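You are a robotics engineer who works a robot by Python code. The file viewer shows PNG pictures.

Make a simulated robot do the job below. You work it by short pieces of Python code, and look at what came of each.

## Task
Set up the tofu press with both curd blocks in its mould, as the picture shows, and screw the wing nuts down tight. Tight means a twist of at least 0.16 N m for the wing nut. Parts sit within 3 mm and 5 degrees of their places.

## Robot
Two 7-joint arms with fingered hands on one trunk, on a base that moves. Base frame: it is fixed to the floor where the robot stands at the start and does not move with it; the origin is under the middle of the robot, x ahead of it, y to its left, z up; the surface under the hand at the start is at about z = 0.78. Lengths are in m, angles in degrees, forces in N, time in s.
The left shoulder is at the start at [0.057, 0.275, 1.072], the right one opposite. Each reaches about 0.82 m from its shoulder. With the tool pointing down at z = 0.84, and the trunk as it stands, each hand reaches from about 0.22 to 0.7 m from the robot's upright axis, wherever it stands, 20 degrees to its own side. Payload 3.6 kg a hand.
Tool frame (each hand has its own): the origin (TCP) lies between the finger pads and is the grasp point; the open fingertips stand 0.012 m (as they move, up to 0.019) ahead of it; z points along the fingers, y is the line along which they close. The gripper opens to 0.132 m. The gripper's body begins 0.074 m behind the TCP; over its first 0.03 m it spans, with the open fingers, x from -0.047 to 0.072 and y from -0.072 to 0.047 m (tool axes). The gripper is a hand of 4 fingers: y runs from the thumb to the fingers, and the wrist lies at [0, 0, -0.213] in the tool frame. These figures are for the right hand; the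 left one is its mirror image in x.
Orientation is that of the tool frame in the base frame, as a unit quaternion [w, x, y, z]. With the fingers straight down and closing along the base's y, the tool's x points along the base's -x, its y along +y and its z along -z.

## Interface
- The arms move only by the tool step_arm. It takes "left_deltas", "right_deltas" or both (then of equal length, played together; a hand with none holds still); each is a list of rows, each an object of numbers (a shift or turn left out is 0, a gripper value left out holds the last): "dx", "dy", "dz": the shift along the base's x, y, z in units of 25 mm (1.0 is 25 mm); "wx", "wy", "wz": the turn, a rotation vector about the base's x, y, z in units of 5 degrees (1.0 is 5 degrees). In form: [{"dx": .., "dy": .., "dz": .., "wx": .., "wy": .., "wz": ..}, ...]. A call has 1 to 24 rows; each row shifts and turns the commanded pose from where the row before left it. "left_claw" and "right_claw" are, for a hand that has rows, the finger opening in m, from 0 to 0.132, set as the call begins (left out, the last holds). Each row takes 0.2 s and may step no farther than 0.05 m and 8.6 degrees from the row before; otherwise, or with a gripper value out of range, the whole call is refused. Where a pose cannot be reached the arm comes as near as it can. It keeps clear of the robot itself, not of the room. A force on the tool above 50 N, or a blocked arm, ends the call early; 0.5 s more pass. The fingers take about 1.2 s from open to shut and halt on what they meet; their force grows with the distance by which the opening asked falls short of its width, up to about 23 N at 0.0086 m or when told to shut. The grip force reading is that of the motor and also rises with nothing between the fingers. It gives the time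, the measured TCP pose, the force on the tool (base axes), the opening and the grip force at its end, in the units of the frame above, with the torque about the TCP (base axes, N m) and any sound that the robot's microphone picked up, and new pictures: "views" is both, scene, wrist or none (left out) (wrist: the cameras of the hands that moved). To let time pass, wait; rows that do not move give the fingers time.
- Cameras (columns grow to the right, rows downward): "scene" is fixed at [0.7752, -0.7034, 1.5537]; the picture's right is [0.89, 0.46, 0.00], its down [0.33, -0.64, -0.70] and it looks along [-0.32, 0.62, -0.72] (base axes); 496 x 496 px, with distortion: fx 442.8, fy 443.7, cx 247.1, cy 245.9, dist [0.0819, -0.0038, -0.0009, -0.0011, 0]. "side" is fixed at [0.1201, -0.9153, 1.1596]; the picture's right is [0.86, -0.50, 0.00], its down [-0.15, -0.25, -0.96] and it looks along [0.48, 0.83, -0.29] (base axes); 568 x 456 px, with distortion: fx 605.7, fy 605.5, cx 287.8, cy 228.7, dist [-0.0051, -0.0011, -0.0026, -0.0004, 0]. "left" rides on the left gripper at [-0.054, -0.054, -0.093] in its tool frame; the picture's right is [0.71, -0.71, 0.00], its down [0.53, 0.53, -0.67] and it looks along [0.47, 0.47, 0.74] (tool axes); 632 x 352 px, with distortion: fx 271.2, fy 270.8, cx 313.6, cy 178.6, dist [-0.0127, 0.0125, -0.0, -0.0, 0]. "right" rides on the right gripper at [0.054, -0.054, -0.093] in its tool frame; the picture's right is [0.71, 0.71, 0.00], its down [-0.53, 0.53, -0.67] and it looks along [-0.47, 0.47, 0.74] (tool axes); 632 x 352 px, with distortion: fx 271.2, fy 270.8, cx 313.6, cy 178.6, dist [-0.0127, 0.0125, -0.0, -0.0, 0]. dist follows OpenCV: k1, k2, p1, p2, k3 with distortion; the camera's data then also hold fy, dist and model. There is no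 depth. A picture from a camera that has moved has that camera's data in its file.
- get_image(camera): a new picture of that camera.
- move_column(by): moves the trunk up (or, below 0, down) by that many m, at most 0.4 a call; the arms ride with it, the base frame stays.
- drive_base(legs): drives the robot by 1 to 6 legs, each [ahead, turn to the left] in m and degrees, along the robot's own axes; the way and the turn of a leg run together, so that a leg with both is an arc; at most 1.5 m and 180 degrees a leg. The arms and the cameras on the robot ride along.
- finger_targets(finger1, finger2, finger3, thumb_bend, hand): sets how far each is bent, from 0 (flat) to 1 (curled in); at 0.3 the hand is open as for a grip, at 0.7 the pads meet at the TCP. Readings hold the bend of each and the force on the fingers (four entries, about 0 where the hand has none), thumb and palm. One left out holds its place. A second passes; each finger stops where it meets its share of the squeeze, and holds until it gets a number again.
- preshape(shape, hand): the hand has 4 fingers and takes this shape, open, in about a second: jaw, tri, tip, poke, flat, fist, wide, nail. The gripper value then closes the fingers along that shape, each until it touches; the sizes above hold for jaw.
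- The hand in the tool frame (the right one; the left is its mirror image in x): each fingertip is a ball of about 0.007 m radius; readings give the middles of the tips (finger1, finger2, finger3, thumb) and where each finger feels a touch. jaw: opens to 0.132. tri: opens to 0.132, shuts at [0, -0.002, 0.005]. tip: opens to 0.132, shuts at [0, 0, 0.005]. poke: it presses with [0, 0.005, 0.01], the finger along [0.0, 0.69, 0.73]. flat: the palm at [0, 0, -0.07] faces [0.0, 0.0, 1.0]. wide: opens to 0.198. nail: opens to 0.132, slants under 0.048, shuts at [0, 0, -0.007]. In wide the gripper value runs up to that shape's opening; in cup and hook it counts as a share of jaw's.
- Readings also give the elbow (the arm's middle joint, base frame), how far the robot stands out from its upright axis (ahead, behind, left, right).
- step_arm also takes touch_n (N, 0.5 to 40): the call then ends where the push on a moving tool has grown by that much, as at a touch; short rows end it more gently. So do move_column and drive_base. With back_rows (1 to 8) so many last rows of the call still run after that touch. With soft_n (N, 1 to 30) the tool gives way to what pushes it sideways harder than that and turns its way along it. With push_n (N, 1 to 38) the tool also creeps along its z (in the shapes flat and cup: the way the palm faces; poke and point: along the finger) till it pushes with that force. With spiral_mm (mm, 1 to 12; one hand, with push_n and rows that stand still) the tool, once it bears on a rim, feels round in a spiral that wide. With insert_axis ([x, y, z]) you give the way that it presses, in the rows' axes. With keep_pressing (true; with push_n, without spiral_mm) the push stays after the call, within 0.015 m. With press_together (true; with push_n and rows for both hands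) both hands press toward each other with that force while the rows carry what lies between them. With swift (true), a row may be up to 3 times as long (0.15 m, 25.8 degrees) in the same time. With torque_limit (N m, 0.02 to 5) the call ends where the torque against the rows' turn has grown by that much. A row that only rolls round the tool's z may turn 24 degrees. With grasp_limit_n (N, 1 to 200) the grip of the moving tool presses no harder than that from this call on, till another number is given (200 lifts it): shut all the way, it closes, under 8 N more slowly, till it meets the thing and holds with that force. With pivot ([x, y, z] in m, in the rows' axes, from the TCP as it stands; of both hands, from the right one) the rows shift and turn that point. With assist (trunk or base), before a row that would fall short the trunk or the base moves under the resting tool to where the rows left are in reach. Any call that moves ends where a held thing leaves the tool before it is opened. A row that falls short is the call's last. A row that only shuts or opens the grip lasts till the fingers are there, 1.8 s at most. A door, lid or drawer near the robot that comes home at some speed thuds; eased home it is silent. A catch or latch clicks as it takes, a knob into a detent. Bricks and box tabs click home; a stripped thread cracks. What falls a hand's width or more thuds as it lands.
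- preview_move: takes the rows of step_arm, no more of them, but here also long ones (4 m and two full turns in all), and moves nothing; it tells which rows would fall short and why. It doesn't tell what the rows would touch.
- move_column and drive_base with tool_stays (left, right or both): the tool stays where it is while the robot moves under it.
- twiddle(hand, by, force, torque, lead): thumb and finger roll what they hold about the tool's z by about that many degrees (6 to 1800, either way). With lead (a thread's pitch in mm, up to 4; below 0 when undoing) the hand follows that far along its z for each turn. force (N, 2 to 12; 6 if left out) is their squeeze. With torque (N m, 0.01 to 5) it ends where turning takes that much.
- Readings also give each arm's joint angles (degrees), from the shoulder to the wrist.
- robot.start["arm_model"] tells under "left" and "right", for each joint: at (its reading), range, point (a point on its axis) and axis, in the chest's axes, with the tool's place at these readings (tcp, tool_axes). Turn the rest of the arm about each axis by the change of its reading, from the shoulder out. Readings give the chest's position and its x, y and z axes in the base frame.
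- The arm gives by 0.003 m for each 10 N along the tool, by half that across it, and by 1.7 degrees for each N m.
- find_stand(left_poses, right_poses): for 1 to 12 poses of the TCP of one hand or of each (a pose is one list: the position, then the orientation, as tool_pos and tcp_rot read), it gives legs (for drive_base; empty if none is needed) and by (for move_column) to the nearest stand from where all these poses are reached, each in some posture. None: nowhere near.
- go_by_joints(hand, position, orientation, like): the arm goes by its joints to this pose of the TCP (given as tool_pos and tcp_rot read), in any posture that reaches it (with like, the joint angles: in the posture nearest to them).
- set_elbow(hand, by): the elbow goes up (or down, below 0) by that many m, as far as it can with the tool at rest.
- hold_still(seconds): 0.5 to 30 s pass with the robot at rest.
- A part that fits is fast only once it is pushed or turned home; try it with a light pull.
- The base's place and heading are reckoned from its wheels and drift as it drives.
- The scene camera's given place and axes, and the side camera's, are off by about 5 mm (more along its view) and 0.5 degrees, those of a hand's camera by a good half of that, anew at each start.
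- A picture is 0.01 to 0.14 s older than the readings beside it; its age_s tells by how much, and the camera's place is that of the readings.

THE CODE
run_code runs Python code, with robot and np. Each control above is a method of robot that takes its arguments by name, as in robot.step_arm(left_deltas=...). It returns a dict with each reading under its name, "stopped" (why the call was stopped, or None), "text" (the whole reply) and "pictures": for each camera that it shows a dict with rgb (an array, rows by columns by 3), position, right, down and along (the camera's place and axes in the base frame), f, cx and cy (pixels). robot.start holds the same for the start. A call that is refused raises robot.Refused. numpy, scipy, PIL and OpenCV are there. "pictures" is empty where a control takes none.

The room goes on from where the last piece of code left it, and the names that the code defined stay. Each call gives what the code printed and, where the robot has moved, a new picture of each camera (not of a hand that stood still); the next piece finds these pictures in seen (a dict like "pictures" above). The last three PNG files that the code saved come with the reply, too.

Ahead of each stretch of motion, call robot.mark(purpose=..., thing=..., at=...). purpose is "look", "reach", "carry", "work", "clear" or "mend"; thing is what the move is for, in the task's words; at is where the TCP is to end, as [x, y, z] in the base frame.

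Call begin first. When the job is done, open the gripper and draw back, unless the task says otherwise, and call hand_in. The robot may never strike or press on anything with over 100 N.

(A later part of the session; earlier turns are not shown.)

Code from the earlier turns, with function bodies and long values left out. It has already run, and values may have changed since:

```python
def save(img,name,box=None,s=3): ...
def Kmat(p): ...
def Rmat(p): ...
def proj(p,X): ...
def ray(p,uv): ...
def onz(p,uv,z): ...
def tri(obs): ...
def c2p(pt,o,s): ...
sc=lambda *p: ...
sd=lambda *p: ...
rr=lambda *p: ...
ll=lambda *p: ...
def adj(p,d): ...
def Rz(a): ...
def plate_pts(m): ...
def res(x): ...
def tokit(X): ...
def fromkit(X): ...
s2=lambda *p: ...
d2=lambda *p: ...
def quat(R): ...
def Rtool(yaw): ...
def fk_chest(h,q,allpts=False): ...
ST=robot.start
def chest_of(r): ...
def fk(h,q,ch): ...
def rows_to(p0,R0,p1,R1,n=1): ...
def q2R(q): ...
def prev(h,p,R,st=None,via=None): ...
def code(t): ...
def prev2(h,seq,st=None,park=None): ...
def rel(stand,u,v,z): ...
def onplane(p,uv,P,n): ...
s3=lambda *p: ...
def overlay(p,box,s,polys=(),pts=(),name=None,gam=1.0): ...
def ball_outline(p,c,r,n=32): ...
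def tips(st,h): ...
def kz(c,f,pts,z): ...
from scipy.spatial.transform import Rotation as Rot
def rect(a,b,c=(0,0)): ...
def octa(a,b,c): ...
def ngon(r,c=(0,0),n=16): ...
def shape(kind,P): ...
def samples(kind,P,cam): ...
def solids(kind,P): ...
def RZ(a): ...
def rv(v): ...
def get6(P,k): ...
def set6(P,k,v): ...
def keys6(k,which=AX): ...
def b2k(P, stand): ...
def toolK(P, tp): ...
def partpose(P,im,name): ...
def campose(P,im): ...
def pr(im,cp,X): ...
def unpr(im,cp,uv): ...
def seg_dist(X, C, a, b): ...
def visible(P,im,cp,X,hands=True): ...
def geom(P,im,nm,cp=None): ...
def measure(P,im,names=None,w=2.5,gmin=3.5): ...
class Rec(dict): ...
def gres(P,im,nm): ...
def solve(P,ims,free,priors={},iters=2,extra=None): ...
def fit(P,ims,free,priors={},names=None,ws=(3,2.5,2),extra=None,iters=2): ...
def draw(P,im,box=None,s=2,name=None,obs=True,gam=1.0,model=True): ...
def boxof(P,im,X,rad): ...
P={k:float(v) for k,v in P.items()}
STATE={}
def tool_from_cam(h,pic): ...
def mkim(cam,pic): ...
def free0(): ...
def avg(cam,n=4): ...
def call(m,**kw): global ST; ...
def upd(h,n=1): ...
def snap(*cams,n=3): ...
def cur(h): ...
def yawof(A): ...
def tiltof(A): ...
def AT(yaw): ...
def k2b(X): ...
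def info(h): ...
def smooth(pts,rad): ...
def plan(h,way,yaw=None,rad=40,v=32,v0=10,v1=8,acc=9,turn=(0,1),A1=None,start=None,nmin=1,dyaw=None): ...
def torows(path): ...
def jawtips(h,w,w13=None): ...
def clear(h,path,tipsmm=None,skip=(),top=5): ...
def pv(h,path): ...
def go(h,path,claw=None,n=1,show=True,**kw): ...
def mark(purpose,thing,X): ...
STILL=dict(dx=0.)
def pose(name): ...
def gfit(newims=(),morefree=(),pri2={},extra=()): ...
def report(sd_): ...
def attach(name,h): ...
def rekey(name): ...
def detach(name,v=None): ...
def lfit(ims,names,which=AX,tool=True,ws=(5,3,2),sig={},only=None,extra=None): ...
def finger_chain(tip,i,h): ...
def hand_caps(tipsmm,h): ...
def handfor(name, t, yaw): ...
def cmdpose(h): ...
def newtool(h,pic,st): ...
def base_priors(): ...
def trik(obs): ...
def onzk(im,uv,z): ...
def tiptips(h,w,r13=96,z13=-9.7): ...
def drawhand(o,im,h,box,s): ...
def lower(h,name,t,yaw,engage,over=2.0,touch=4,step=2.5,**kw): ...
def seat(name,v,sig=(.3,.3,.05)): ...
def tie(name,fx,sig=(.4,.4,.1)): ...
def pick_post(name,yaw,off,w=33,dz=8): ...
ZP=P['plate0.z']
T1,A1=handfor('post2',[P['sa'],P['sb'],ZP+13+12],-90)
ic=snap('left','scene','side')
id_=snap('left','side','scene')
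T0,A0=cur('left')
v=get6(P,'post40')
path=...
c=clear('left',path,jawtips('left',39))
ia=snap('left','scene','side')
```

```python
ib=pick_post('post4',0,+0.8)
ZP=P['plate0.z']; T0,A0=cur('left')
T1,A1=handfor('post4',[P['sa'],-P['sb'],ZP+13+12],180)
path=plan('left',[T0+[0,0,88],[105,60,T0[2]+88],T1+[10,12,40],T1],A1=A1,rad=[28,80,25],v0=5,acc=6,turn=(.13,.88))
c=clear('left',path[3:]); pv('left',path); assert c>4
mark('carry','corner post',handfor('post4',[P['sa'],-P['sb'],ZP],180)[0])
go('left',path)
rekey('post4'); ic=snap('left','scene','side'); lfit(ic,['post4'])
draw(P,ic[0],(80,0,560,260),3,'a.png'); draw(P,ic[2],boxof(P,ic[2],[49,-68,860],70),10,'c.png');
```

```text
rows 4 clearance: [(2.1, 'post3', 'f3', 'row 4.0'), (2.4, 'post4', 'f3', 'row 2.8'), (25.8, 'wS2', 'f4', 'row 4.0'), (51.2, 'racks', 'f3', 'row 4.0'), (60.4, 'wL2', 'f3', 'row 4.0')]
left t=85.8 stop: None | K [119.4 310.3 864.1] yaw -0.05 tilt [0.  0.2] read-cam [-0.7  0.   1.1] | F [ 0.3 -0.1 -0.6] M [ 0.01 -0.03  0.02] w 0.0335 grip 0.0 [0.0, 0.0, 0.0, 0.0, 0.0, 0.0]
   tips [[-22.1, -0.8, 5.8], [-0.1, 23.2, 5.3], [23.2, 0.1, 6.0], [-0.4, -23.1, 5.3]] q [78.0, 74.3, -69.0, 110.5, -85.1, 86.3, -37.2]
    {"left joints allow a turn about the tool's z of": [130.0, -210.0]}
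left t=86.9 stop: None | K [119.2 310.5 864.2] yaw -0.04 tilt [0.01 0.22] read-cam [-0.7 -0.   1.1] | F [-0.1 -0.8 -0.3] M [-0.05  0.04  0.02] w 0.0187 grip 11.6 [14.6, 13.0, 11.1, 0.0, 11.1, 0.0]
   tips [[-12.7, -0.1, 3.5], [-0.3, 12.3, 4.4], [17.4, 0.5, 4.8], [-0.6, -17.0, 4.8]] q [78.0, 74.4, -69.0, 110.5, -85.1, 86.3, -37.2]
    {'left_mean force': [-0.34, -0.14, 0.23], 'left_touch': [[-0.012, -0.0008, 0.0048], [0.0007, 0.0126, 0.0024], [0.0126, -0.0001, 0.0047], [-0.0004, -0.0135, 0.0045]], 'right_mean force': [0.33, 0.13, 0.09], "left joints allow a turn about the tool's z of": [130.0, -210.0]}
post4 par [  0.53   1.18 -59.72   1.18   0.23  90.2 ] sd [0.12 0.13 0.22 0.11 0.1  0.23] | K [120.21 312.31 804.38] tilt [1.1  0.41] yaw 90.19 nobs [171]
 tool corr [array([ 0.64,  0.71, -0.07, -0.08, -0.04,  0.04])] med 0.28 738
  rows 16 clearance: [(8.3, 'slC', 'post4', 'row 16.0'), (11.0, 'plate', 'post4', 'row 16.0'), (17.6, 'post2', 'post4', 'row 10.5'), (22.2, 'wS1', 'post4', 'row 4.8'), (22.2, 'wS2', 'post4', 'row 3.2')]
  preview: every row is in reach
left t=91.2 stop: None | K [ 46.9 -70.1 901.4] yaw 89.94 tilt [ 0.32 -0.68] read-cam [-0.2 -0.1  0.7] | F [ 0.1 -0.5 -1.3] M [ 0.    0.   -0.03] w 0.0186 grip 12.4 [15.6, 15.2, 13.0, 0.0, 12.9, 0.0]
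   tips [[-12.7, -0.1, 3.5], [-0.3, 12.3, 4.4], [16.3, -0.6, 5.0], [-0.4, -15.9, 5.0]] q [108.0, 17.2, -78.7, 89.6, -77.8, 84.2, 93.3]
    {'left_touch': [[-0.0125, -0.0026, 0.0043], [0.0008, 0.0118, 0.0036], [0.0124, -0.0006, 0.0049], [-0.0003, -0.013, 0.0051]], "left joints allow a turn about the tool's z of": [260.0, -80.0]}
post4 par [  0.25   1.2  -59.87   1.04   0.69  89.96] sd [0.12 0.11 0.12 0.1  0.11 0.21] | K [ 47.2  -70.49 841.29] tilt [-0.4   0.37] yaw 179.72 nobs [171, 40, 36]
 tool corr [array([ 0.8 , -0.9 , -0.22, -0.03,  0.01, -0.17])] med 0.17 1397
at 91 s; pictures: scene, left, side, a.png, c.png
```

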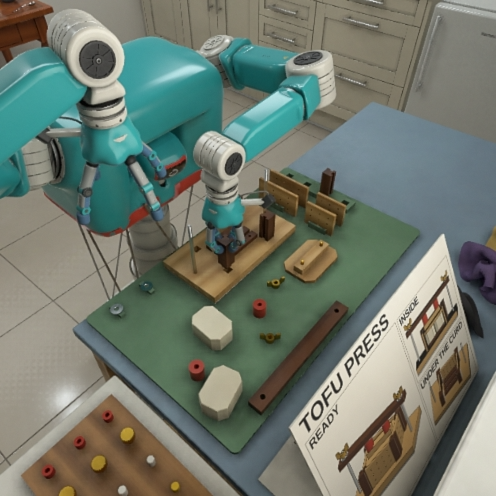

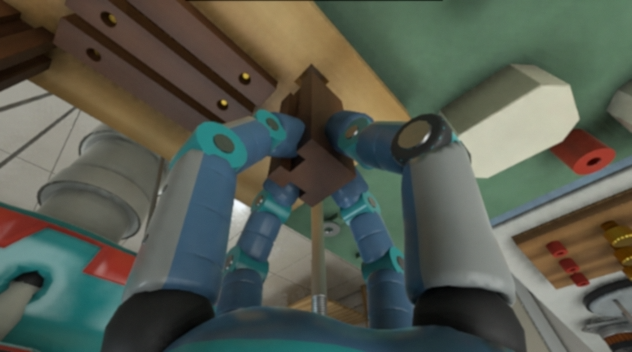

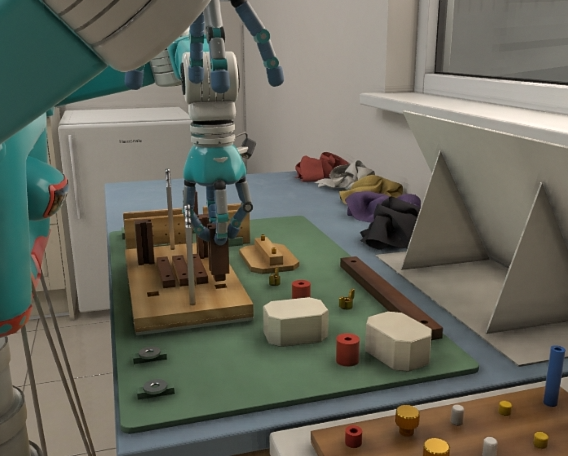

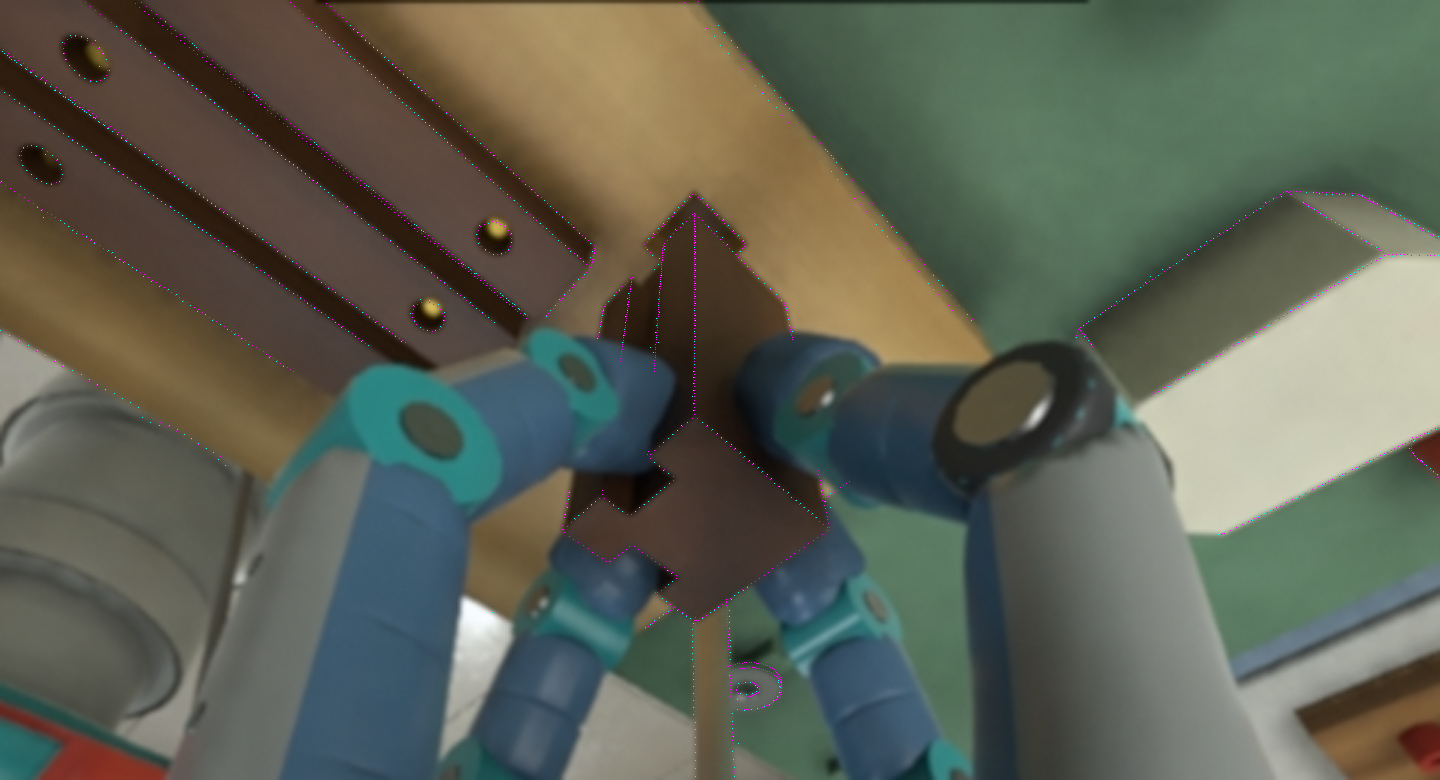

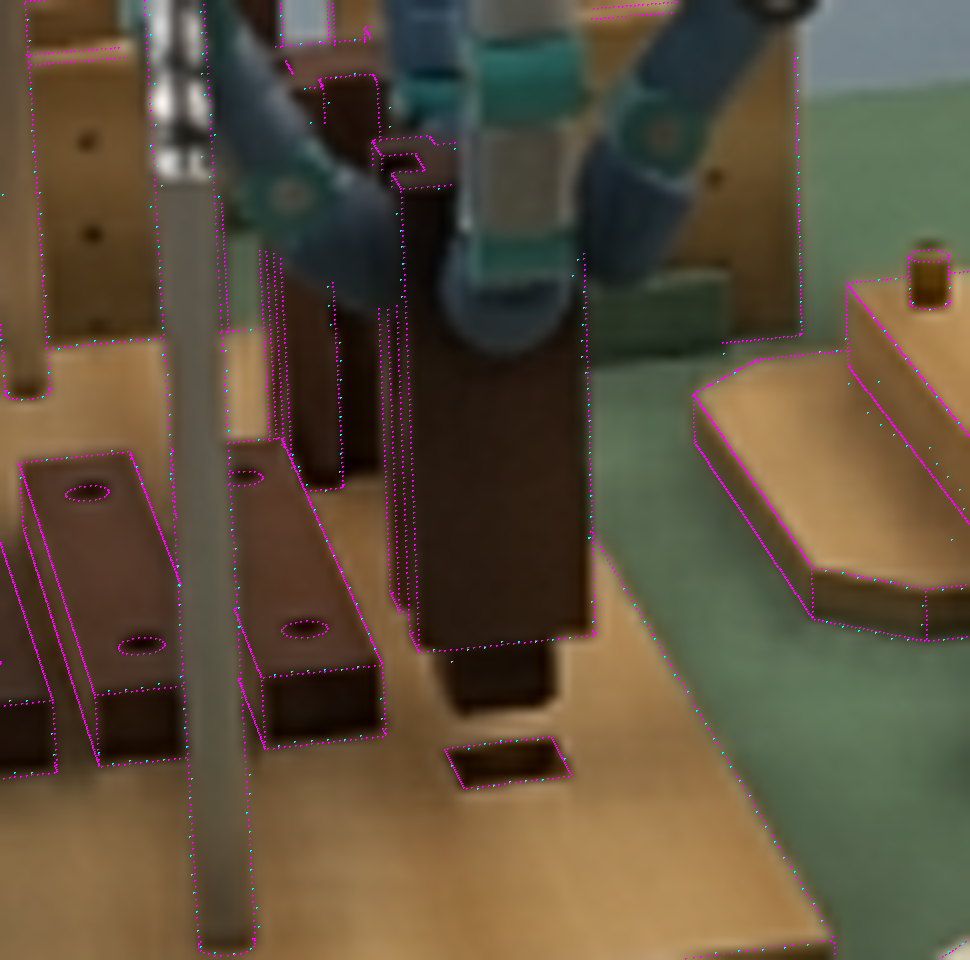

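```python
r=lower('left','post4',[P['sa'],-P['sb'],ZP],180,13,over=4,touch=6,step=3)
rekey('post4'); id_=snap('left','side','scene'); lfit(id_,['post4'])
draw(P,id_[1],boxof(P,id_[1],[49,-68,850],60),11,'c.png');
```

```text
left t=93.8 stop: stopped in row 9 (left hand): the force on the tool changed by as much as was asked; the commanded pose now lies on the row's line, as far along as the tool got | K [ 49.1 -69.9 876.3] yaw 90.38 tilt [ 0.74 -1.17] read-cam [-0.1 -0.   0.5] | F [-1.4  0.8  2.8] M [-0.03  0.03 -0.02] w 0.0194 grip 11.7 [16.9, 16.6, 14.0, 0.0, 13.9, 0.0]
   tips [[-12.7, -0.1, 3.5], [-0.3, 12.3, 4.4], [16.3, -0.6, 5.0], [-0.4, -15.9, 5.0]] q [106.3, 16.2, -80.9, 89.7, -80.1, 82.5, 94.2]
    {'left_touch': [[-0.012, -0.0014, 0.0046], [0.0017, 0.0115, 0.0045], [0.0111, 0.0004, 0.0049], [0.0003, -0.0123, 0.0062]], "left joints allow a turn about the tool's z of": [260.0, -80.0], 'stopped in row 9 (left hand)': "the force on the tool changed by as much as was asked; the commanded pose now lies on the row's line, as far along as the tool got"}
post4 par [  0.3    1.93 -59.27   1.83   0.7   89.88] sd [0.1  0.1  0.11 0.1  0.1  0.21] | K [ 49.34 -68.77 817.38] tilt [0.04 0.7 ] yaw -179.85 nobs [169, 32, 42]
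 tool corr [array([ 1.02,  0.03,  0.37,  0.01,  0.05, -0.11])] med 0.13 1500
at 94 s; pictures: scene, left, side, c.png
```

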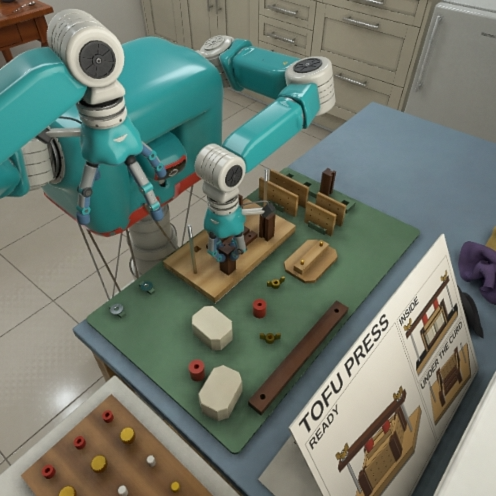

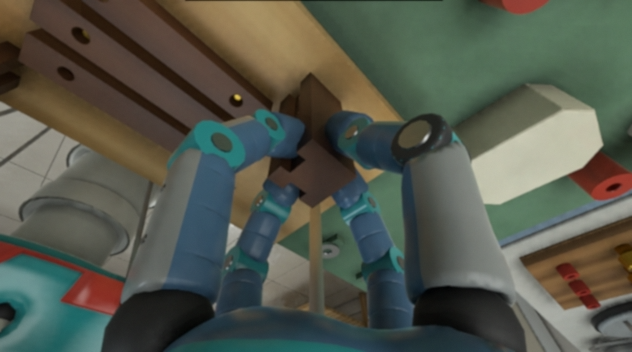

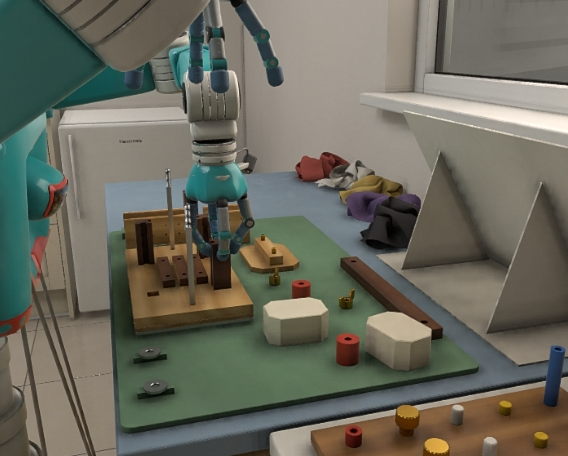

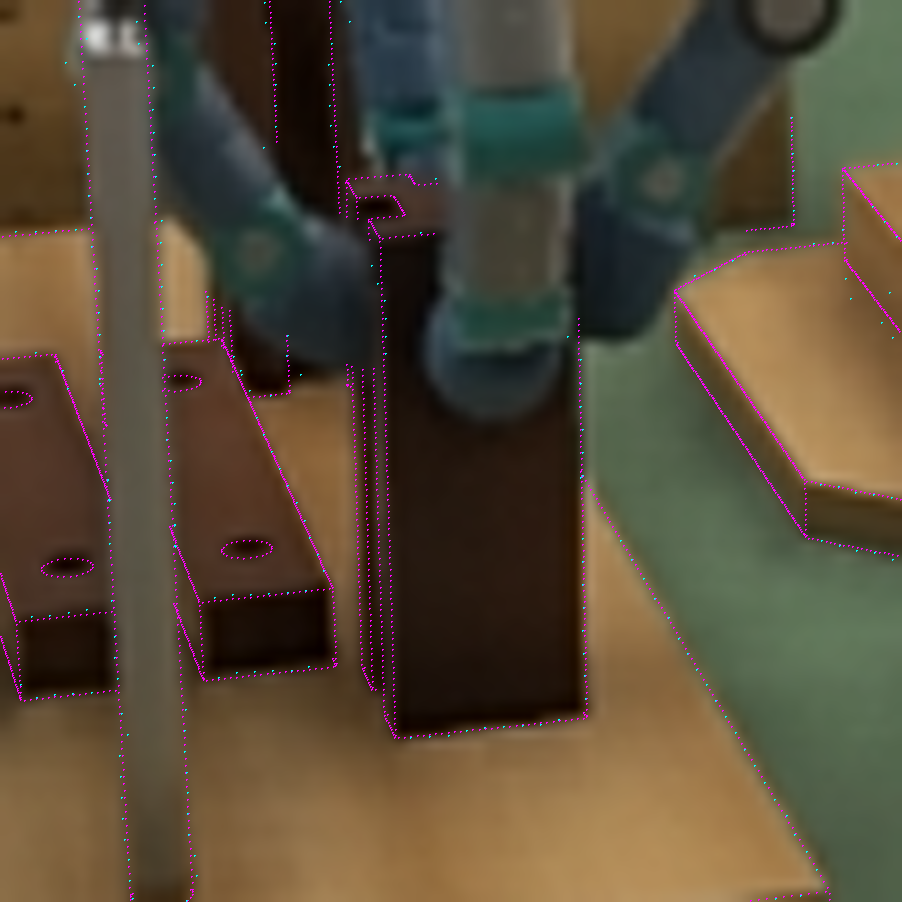

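```python
seat('post4',[P['sa'],-P['sb'],P['plate0.z'],0,0,180])
T0,A0=cur('left'); v=get6(P,'post30'); print(cmdpose('left')-T0)
path=plan('left',[T0+[0,0,52],[95,120,935],[v[0]+3,v[1]-12,932],[v[0],v[1],905]],yaw=90,rad=[22,90,20],v0=9,turn=(.15,.85))
c=clear('left',path,jawtips('left',39)); assert c>3
mark('reach','corner post',[v[0],v[1],864])
go('left',[STILL]+torows(path),claw=39)
ia=snap('left','scene','side'); lfit(ia,['post3'],which=('x','y','rz')); lfit(ia[1:],['post4'],which=('x','y','z','rx','ry'),tool=False)
draw(P,ia[0],None,2,'a.png');
```

```text
[-1.4294  0.7965 -0.2019]
  rows 16 clearance: [(4.9, 'post4', 'f2', 'row 0.0'), (21.7, 'plate4', 'palm', 'row 0.0'), (25.1, 'post3', 'f1', 'row 16.0'), (35.2, 'post2', 'f2', 'row 6.2'), (40.3, 'slC', 'f2', 'row 0.0')]
left t=98.5 stop: None | K [ 58.5 312.2 903.4] yaw 89.83 tilt [ 0.02 -0.24] read-cam [0.  0.3 1. ] | F [-0.5  0.6  0.1] M [ 0.01 -0.01 -0.02] w 0.0388 grip 0.0 [0.1, 0.0, 0.1, 0.1, 0.0, 0.1]
   tips [[-26.3, 0.4, 4.9], [0.1, 25.3, 5.0], [26.2, -0.2, 5.5], [0.3, -26.1, 5.3]] q [88.1, 85.0, -75.1, 124.7, -77.9, 84.2, 58.1]
    {"left joints allow a turn about the tool's z of": [230.0, -110.0]}
post3 par [ 59.06 311.71 803.02   0.     0.    89.87] sd [0.1  0.1  0.   0.   0.   0.31] | K [ 59.06 311.71 803.02] tilt [-0.  0.] yaw 89.87 nobs [205, 17, 12]
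 tool corr [array([ 0.1 , -0.76, -0.45, -0.07,  0.03, -0.05])] med 0.22 1120
post4 par [ 49.23 -68.92 817.36   0.05   0.18 180.  ] sd [0.25 0.29 0.17 0.35 0.3  0.  ] | K [ 49.23 -68.92 817.36] tilt [0.05 0.18] yaw -180.00 nobs [45, 43]
at 98 s; pictures: scene, left, side, a.png
```

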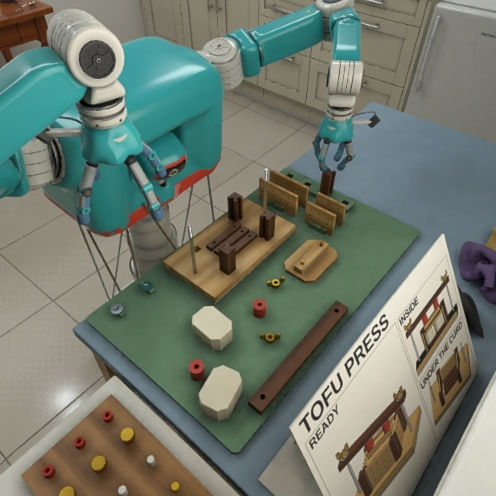

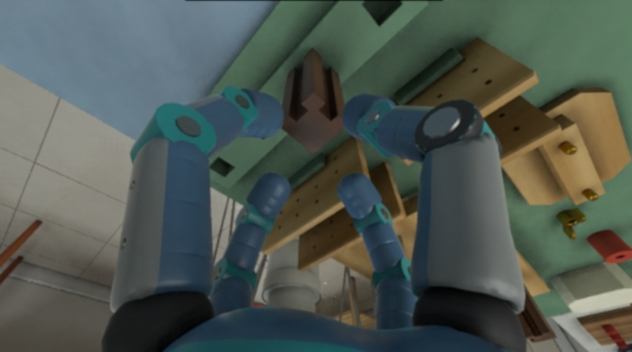

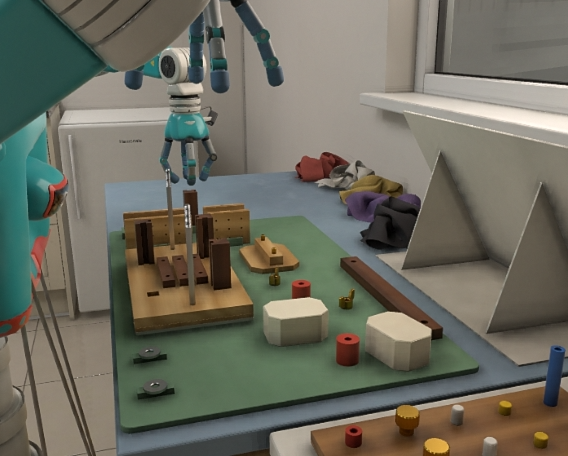

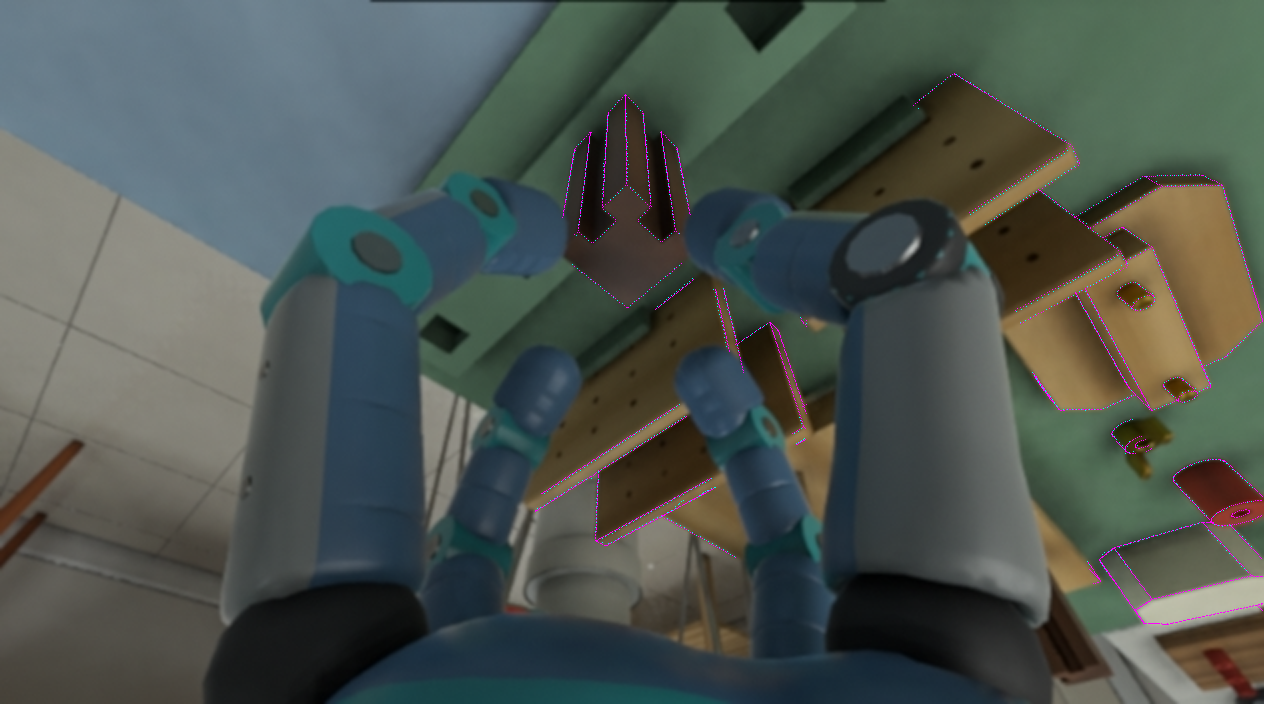

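```python
ib=pick_post('post3',90,0,w=39)
ZP=P['plate0.z']; T0,A0=cur('left')
T1,A1=handfor('post3',[-P['sa'],-P['sb'],ZP+13+12],90)
path=plan('left',[T0+[0,0,112],[52,70,T0[2]+114],T1+[6,10,50],T1],A1=A1,rad=[45,60,35],v0=5,acc=6,turn=(.13,.88))
c=clear('left',path[3:]); pv('left',path); assert c>4
mark('carry','corner post',handfor('post3',[-P['sa'],-P['sb'],ZP],90)[0])
go('left',path)
rekey('post3'); ic=snap('left','scene','side'); lfit(ic,['post3'])
draw(P,ic[0],(80,0,560,260),3,'a.png'); draw(P,ic[2],boxof(P,ic[2],[-49,-68,860],70),10,'c.png');
```

```text
rows 3 clearance: [(6.2, 'post3', 'f2', 'row 2.0'), (23.5, 'wS2', 'f3', 'row 3.0'), (23.8, 'wL2', 'f3', 'row 3.0'), (51.2, 'racks', 'f2', 'row 3.0'), (64.7, 'mat')]
left t=99.5 stop: None | K [ 58.  312.8 865. ] yaw 90.21 tilt [ 0.06 -0.07] read-cam [ 0.3 -0.1  0.8] | F [-0.5 -0.2  0.5] M [ 0.02 -0.01  0.01] w 0.0388 grip 0.2 [0.0, 0.0, 0.0, 0.0, 0.0, 0.0]
   tips [[-26.3, 0.4, 4.9], [0.1, 25.3, 5.0], [26.2, -0.2, 5.5], [0.3, -26.1, 5.3]] q [83.6, 83.6, -77.0, 125.3, -83.0, 80.3, 59.4]
    {"left joints allow a turn about the tool's z of": [230.0, -110.0]}
left t=100.8 stop: None | K [ 57.9 312.2 865.4] yaw 90.23 tilt [ 0.05 -0.09] read-cam [ 0.3 -0.1  0.8] | F [-0.4  0.9  0.1] M [-0.02  0.01 -0.02] w 0.0197 grip 12.3 [6.5, 5.2, 5.1, 0.1, 7.7, 0.0]
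   tips [[-15.6, -0.4, 5.5], [-0.7, 17.0, 4.6], [17.7, -0.2, 5.2], [0.4, -14.4, 5.2]] q [83.7, 83.5, -77.0, 125.3, -83.0, 80.4, 59.5]
    {'left_mean force': [0.0, -0.13, 0.34], 'left_touch': [[-0.0134, 0.0014, 0.0047], [0.0002, 0.0137, 0.0053], [0.0127, 0.0003, 0.0051], [0.001, -0.0133, 0.0038]], 'right_mean force': [0.03, -0.04, -0.08], "left joints allow a turn about the tool's z of": [230.0, -110.0]}
post3 par [  0.8   -0.51 -61.37   0.34  -0.39   0.56] sd [0.13 0.12 0.23 0.11 0.1  0.21] | K [ 59.44 312.51 803.96] tilt [0.36 0.21] yaw 90.76 nobs [196]
 tool corr [array([ 0.85, -0.47, -0.11, -0.08, -0.05, -0.03])] med 0.26 882
  rows 18 clearance: [(8.5, 'slA', 'post3', 'row 17.8'), (11.0, 'plate', 'post3', 'row 18.0'), (11.8, 'post2', 'post3', 'row 10.8'), (28.6, 'racks', 'post3', 'row 0.0'), (30.2, 'slB', 'post3', 'row 18.0')]
  preview: every row is in reach
left t=105.5 stop: None | K [-49.4 -68.7 903.8] yaw 89.23 tilt [-0.29  0.11] read-cam [-0.1  0.5 -0.2] | F [ 0.  -0.5 -0.3] M [ 0.    0.   -0.01] w 0.0191 grip 12.2 [14.3, 12.4, 10.7, 0.0, 15.6, 0.0]
   tips [[-11.8, -0.2, 3.8], [-0.4, 16.1, 4.1], [16.5, 0.5, 3.9], [0.2, -11.9, 4.0]] q [113.0, 17.0, -78.8, 106.3, -74.9, 78.5, 109.9]
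    {'left_touch': [[-0.0118, 0.0009, 0.004], [-0.0003, 0.0132, 0.0046], [0.0123, 0.0001, 0.0049], [0.0013, -0.0113, 0.0042]], "left joints allow a turn about the tool's z of": [280.0, -120.0]}
post3 par [  0.72  -1.31 -61.19  -0.6   -0.39   0.42] sd [0.12 0.1  0.13 0.1  0.11 0.19] | K [-48.03 -68.94 842.58] tilt [ 0.11 -0.41] yaw 89.65 nobs [196, 12, 49]
 tool corr [array([ 0.27, -0.63, -0.04,  0.02,  0.1 , -0.  ])] med 0.21 783
at 106 s; pictures: scene, left, side, a.png, c.png
```

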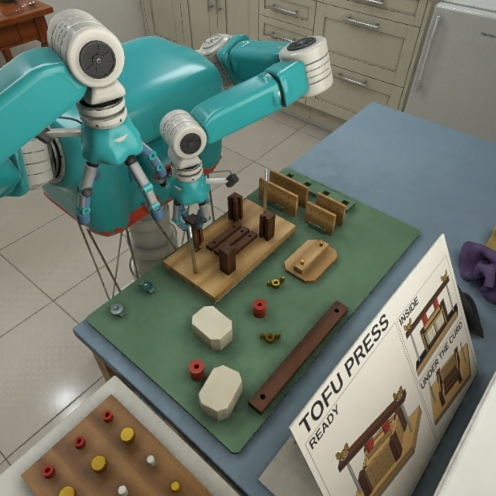

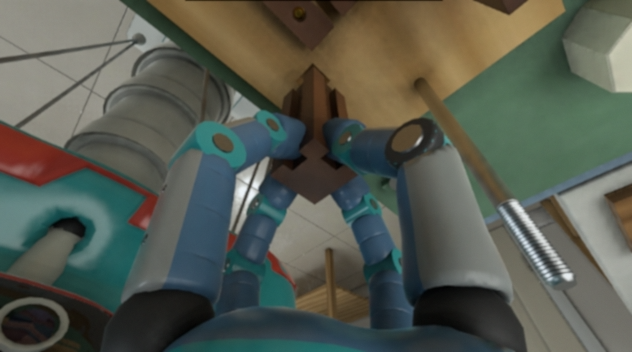

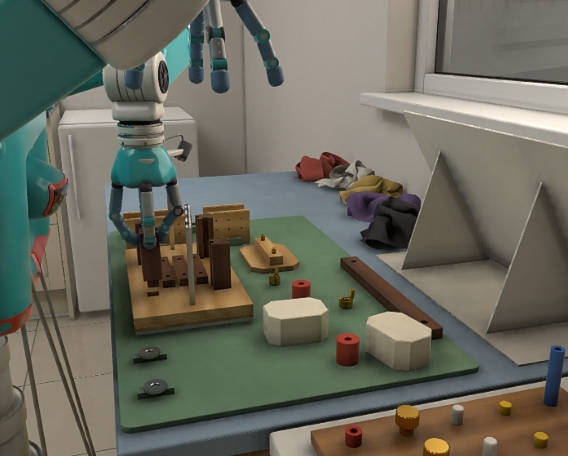

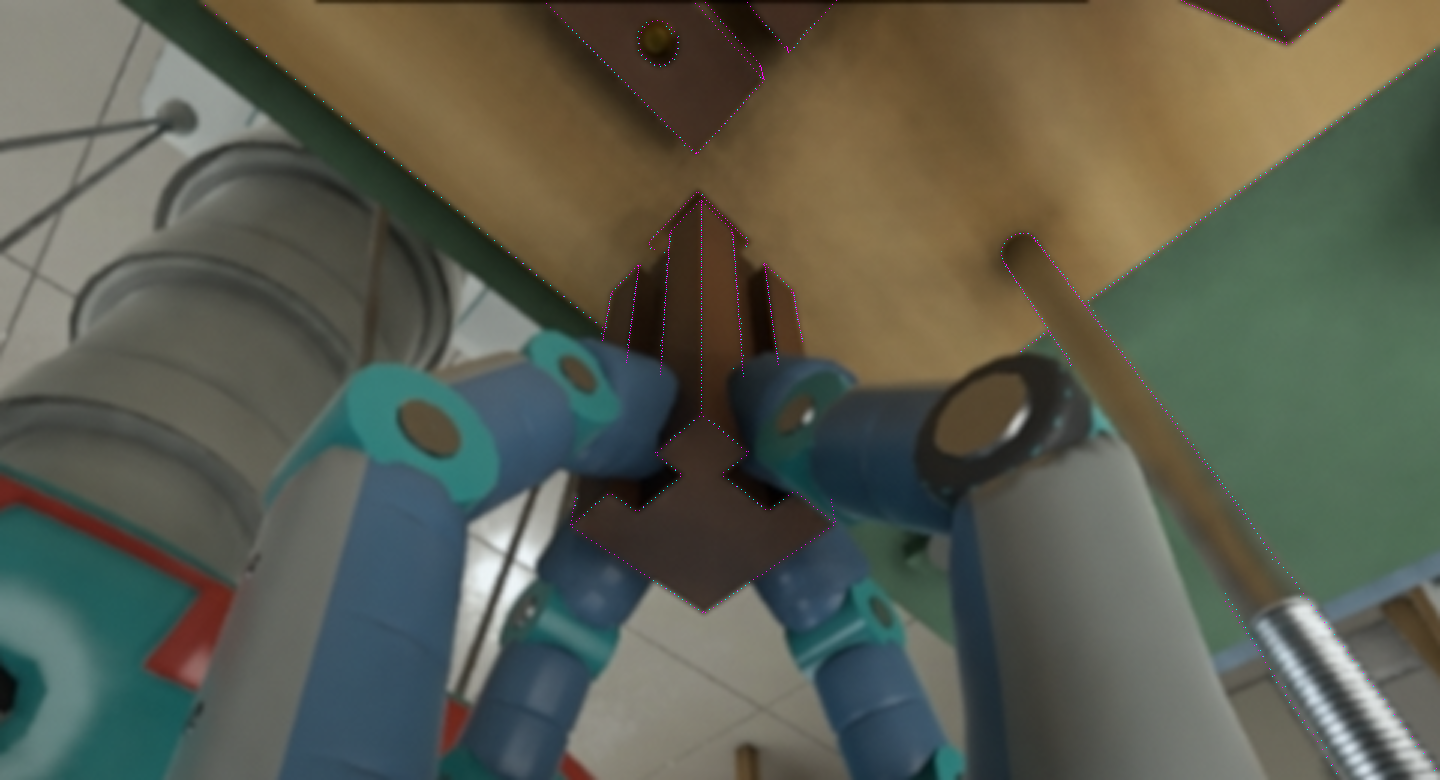

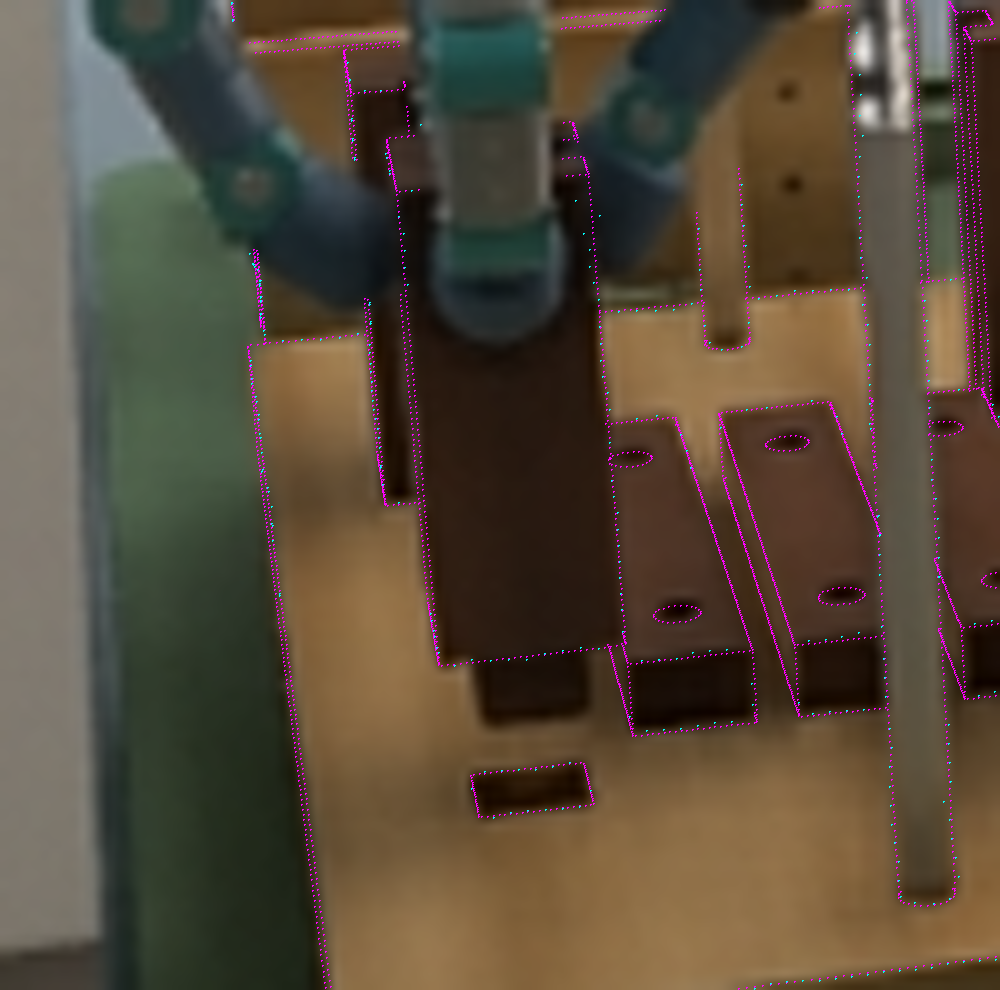

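```python
r=lower('left','post3',[-P['sa'],-P['sb'],ZP],90,13,over=4,touch=6,step=3)
rekey('post3'); id_=snap('left','side','scene'); lfit(id_,['post3'])
draw(P,id_[1],boxof(P,id_[1],[-49,-68,850],60),11,'c.png');
draw(P,id_[0],(440,170,600,320),8,'a.png',model=False);
```

```text
left t=108.3 stop: stopped in row 10 (left hand): the force on the tool changed by as much as was asked; the commanded pose now lies on the row's line, as far along as the tool got | K [-49.1 -69.6 878.9] yaw 89.79 tilt [-0.36 -0.02] read-cam [-0.9  0.5  0.7] | F [0.2 0.1 2.2] M [ 0.06 -0.02  0.04] w 0.0188 grip 12.0 [14.4, 12.8, 11.1, 0.0, 15.7, 0.1]
   tips [[-11.8, -0.2, 3.8], [-0.4, 16.1, 4.1], [16.5, 0.5, 3.9], [0.2, -11.9, 4.0]] q [111.1, 15.7, -81.4, 106.8, -77.8, 76.3, 111.5]
    {'left_touch': [[-0.011, 0.0016, 0.0035], [0.0001, 0.0125, 0.0038], [0.0134, -0.0003, 0.0038], [0.0012, -0.0113, 0.0035]], "left joints allow a turn about the tool's z of": [280.0, -100.0], 'stopped in row 10 (left hand)': "the force on the tool changed by as much as was asked; the commanded pose now lies on the row's line, as far along as the tool got"}
post3 par [  0.74  -1.15 -61.01  -0.34  -0.33   0.47] sd [0.11 0.1  0.12 0.1  0.1  0.19] | K [-49.   -69.13 817.25] tilt [ 0.01 -0.2 ] yaw 90.24 nobs [199, 41, 6]
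 tool corr [array([-0.94,  0.03, -0.61,  0.03,  0.16, -0.03])] med 0.21 771
at 108 s; pictures: scene, left, side, c.png, a.png
```

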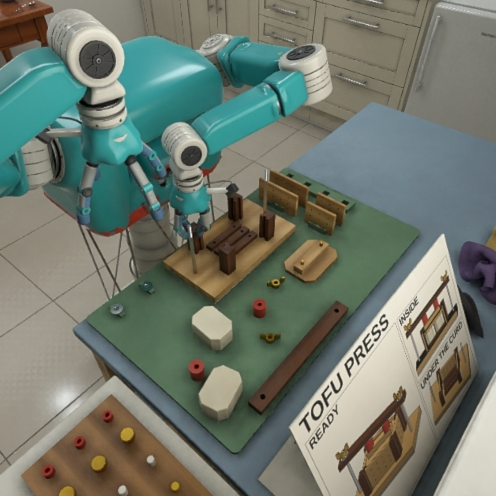

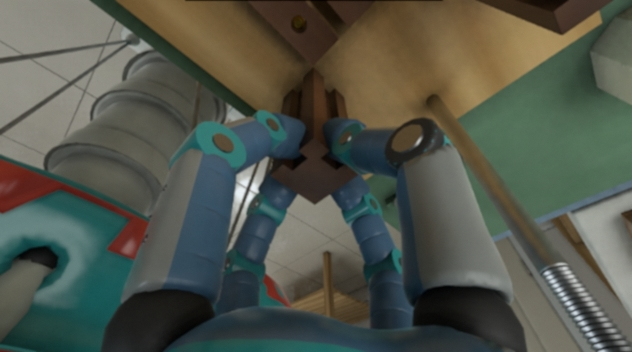

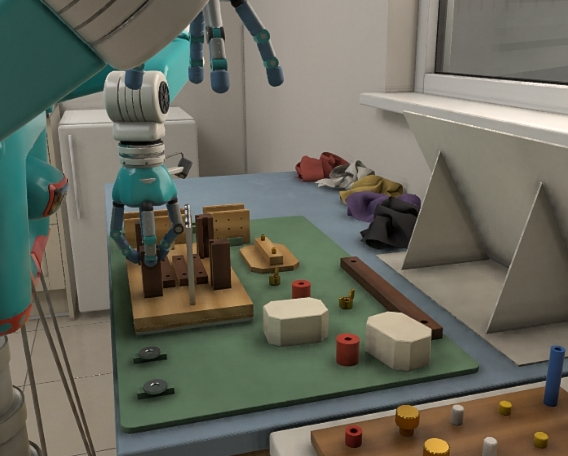

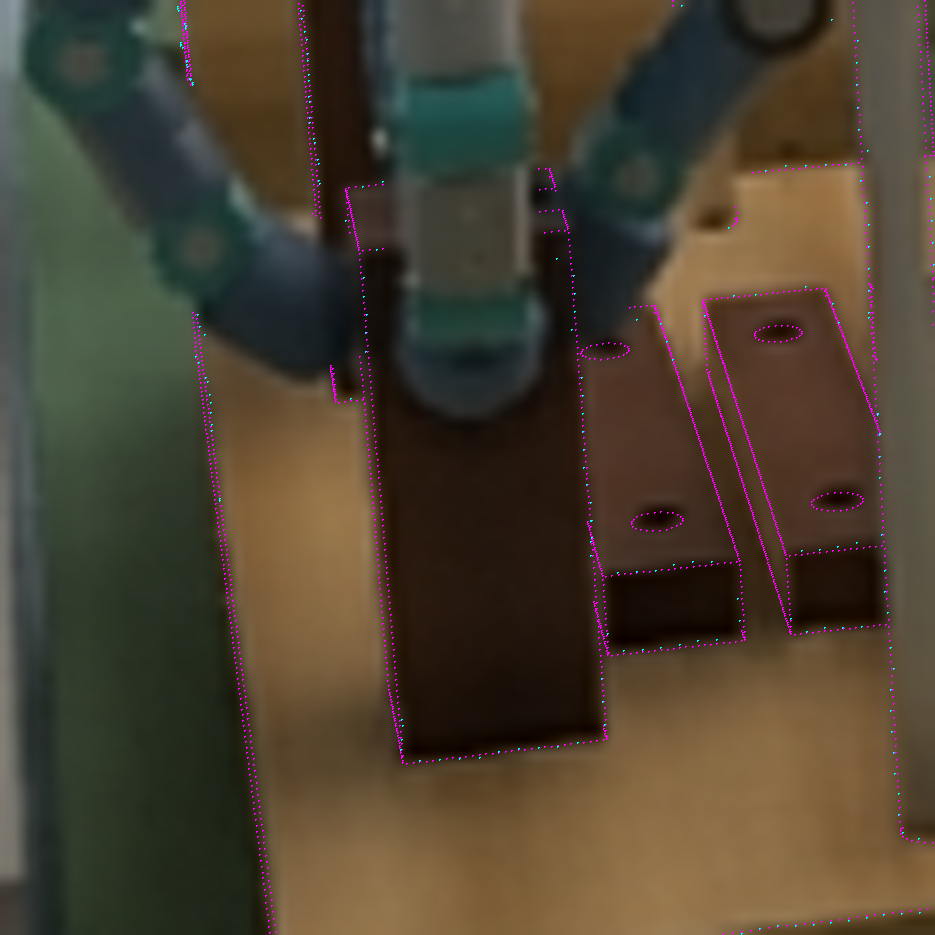

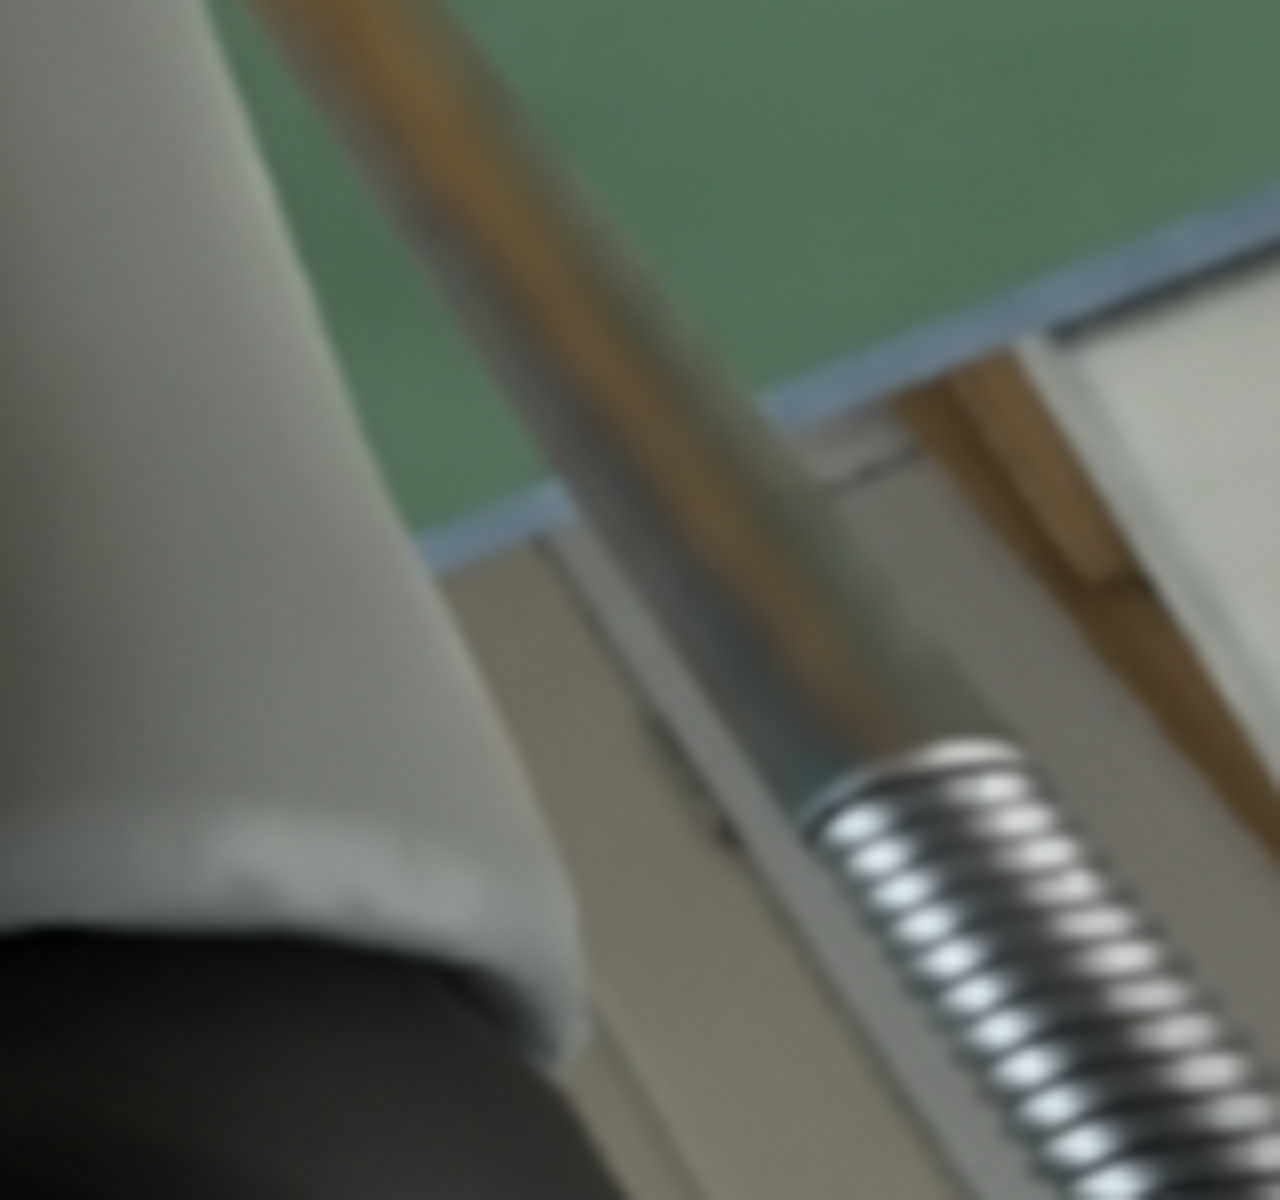

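```python
seat('post3',[-P['sa'],-P['sb'],P['plate0.z'],0,0,90])
def resample(path,n):
    m=len(path)-1; out=[]
    for k in range(n+1):
        x=k*m/n; i=min(int(x),m-1); f=x-i; (a,A),(b,B)=path[i],path[i+1]
        out.append((a+(b-a)*f,Rot.from_rotvec(Rot.from_matrix(B@A.T).as_rotvec()*f).as_matrix()@A))
    return out
def go2(lrows,rrows,lclaw=None,rclaw=None,**kw):
    n=max(len(lrows),len(rrows)); assert n<=24
    a=dict(left_deltas=lrows+[STILL]*(n-len(lrows)),right_deltas=rrows+[STILL]*(n-len(rrows)),**kw)
    if lclaw is not None: a['left_claw']=lclaw/1000
    if rclaw is not None: a['right_claw']=rclaw/1000
    r=call('step_arm',**a); upd('left'); upd('right'); info('left'); info('right'); return r
upd('right')
T0,A0=cur('left'); v=get6(P,'wS20'); print(v)
pl=plan('left',[T0+[0,0,55],[45,40,945],[v[0],v[1]-25,940],[v[0],v[1],900]],yaw=45,rad=[22,70,28],v0=9,turn=(.15,.9))
c=clear('left',pl,jawtips('left',39)); assert c>3
vb=get6(P,'curdB0'); print(vb)
prr=plan('right',[[vb[0]-15,vb[1],980],[vb[0],vb[1],872]],yaw=vb[5]+90,rad=100,turn=(0,.8))
c=clear('right',prr,jawtips('right',96)); assert c>3; pv('right',prr)
prr=resample(prr,len(pl)-1)
mark('reach','curd block',[vb[0],vb[1],820])
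go2([STILL]+torows(pl),[STILL]+torows(prr),lclaw=39,rclaw=96)
call('finger_targets',finger1=0.05,hand='right'); print(ST['right_bend'])
ia=snap('right','left','scene','side'); info('right')
draw(P,ia[0],None,2,'a.png'); draw(P,ia[1],None,2,'b.png');
```

```text
[113.7706 241.4985 789.4635   0.       0.       0.1653]
  rows 16 clearance: [(5.1, 'post3', 'f4', 'row 0.0'), (16.1, 'plate8', 'f2', 'row 9.0'), (35.7, 'post4', 'f4', 'row 0.0'), (36.3, 'wS2', 'f1', 'row 16.0'), (39.3, 'wS1', 'f3', 'row 16.0')]
[ 229.1153 -285.8532  789.513     0.        0.      -75.9933]
  rows 13 clearance: [(36.1, 'curdB', 'f4', 'row 13.0'), (43.2, 'red2', 'f1', 'row 13.0'), (57.0, 'bar', 'f3', 'row 13.0'), (59.8, 'curdA', 'f2', 'row 13.0'), (72.0, 'mat')]
  preview: every row is in reach
left t=114.0 stop: None | K [114.7 242.2 899.3] yaw 45.21 tilt [0.01 0.38] read-cam [-0.3  0.5  0.6] | F [-0.2  0.1 -0.2] M [-0.01 -0.02 -0.02] w 0.0394 grip 0.0 [0.0, 0.1, 0.0, 0.0, 0.1, 0.1]
   tips [[-26.3, 0.2, 4.9], [0.2, 26.4, 4.3], [26.0, 0.5, 4.6], [0.2, -25.7, 4.6]] q [88.6, 67.1, -73.2, 111.5, -80.5, 87.9, 18.2]
    {"left joints allow a turn about the tool's z of": [190.0, -150.0], "right joints allow a turn about the tool's z of": [50.0, -290.0]}
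right t=114.0 stop: None | K [ 228.9 -286.3  874.3] yaw 13.74 tilt [-0.07  0.13] read-cam [0.9 0.1 0.3] | F [-0.5  0.2  0. ] M [-0.01  0.03  0.  ] w 0.0941 grip 0.0 [0.0, 0.1, 0.0, 0.0, 0.1, 0.0]
   tips [[54.7, -0.3, 4.8], [0.2, 54.6, 5.1], [-54.8, -0.1, 4.6], [0.0, -54.9, 5.4]] q [89.4, 58.2, -79.6, 80.7, -81.7, 85.6, 117.0]
    {"left joints allow a turn about the tool's z of": [190.0, -150.0], "right joints allow a turn about the tool's z of": [50.0, -290.0]}
[0.19, 0.41, 0.41, 0.39]
right t=115.2 stop: None | K [ 228.8 -286.3  874.4] yaw 13.75 tilt [-0.07  0.13] read-cam [0.9 0.2 0.3] | F [ 0.6 -0.1  0.5] M [ 0.   -0.02  0.01] w 0.0861 grip 0.1 [0.1, 0.0, 0.0, 0.0, 0.1, 0.0]
   tips [[84.1, -0.4, -3.5], [0.2, 54.6, 5.1], [-54.8, -0.1, 4.6], [0.0, -54.9, 5.4]] q [89.4, 58.2, -79.6, 80.7, -81.7, 85.6, 117.0]
    {'left_mean force': [-0.06, 0.25, 0.03], 'right_mean force': [0.09, -0.09, -0.17]}
at 115 s; pictures: scene, right, left, side, a.png, b.png
```

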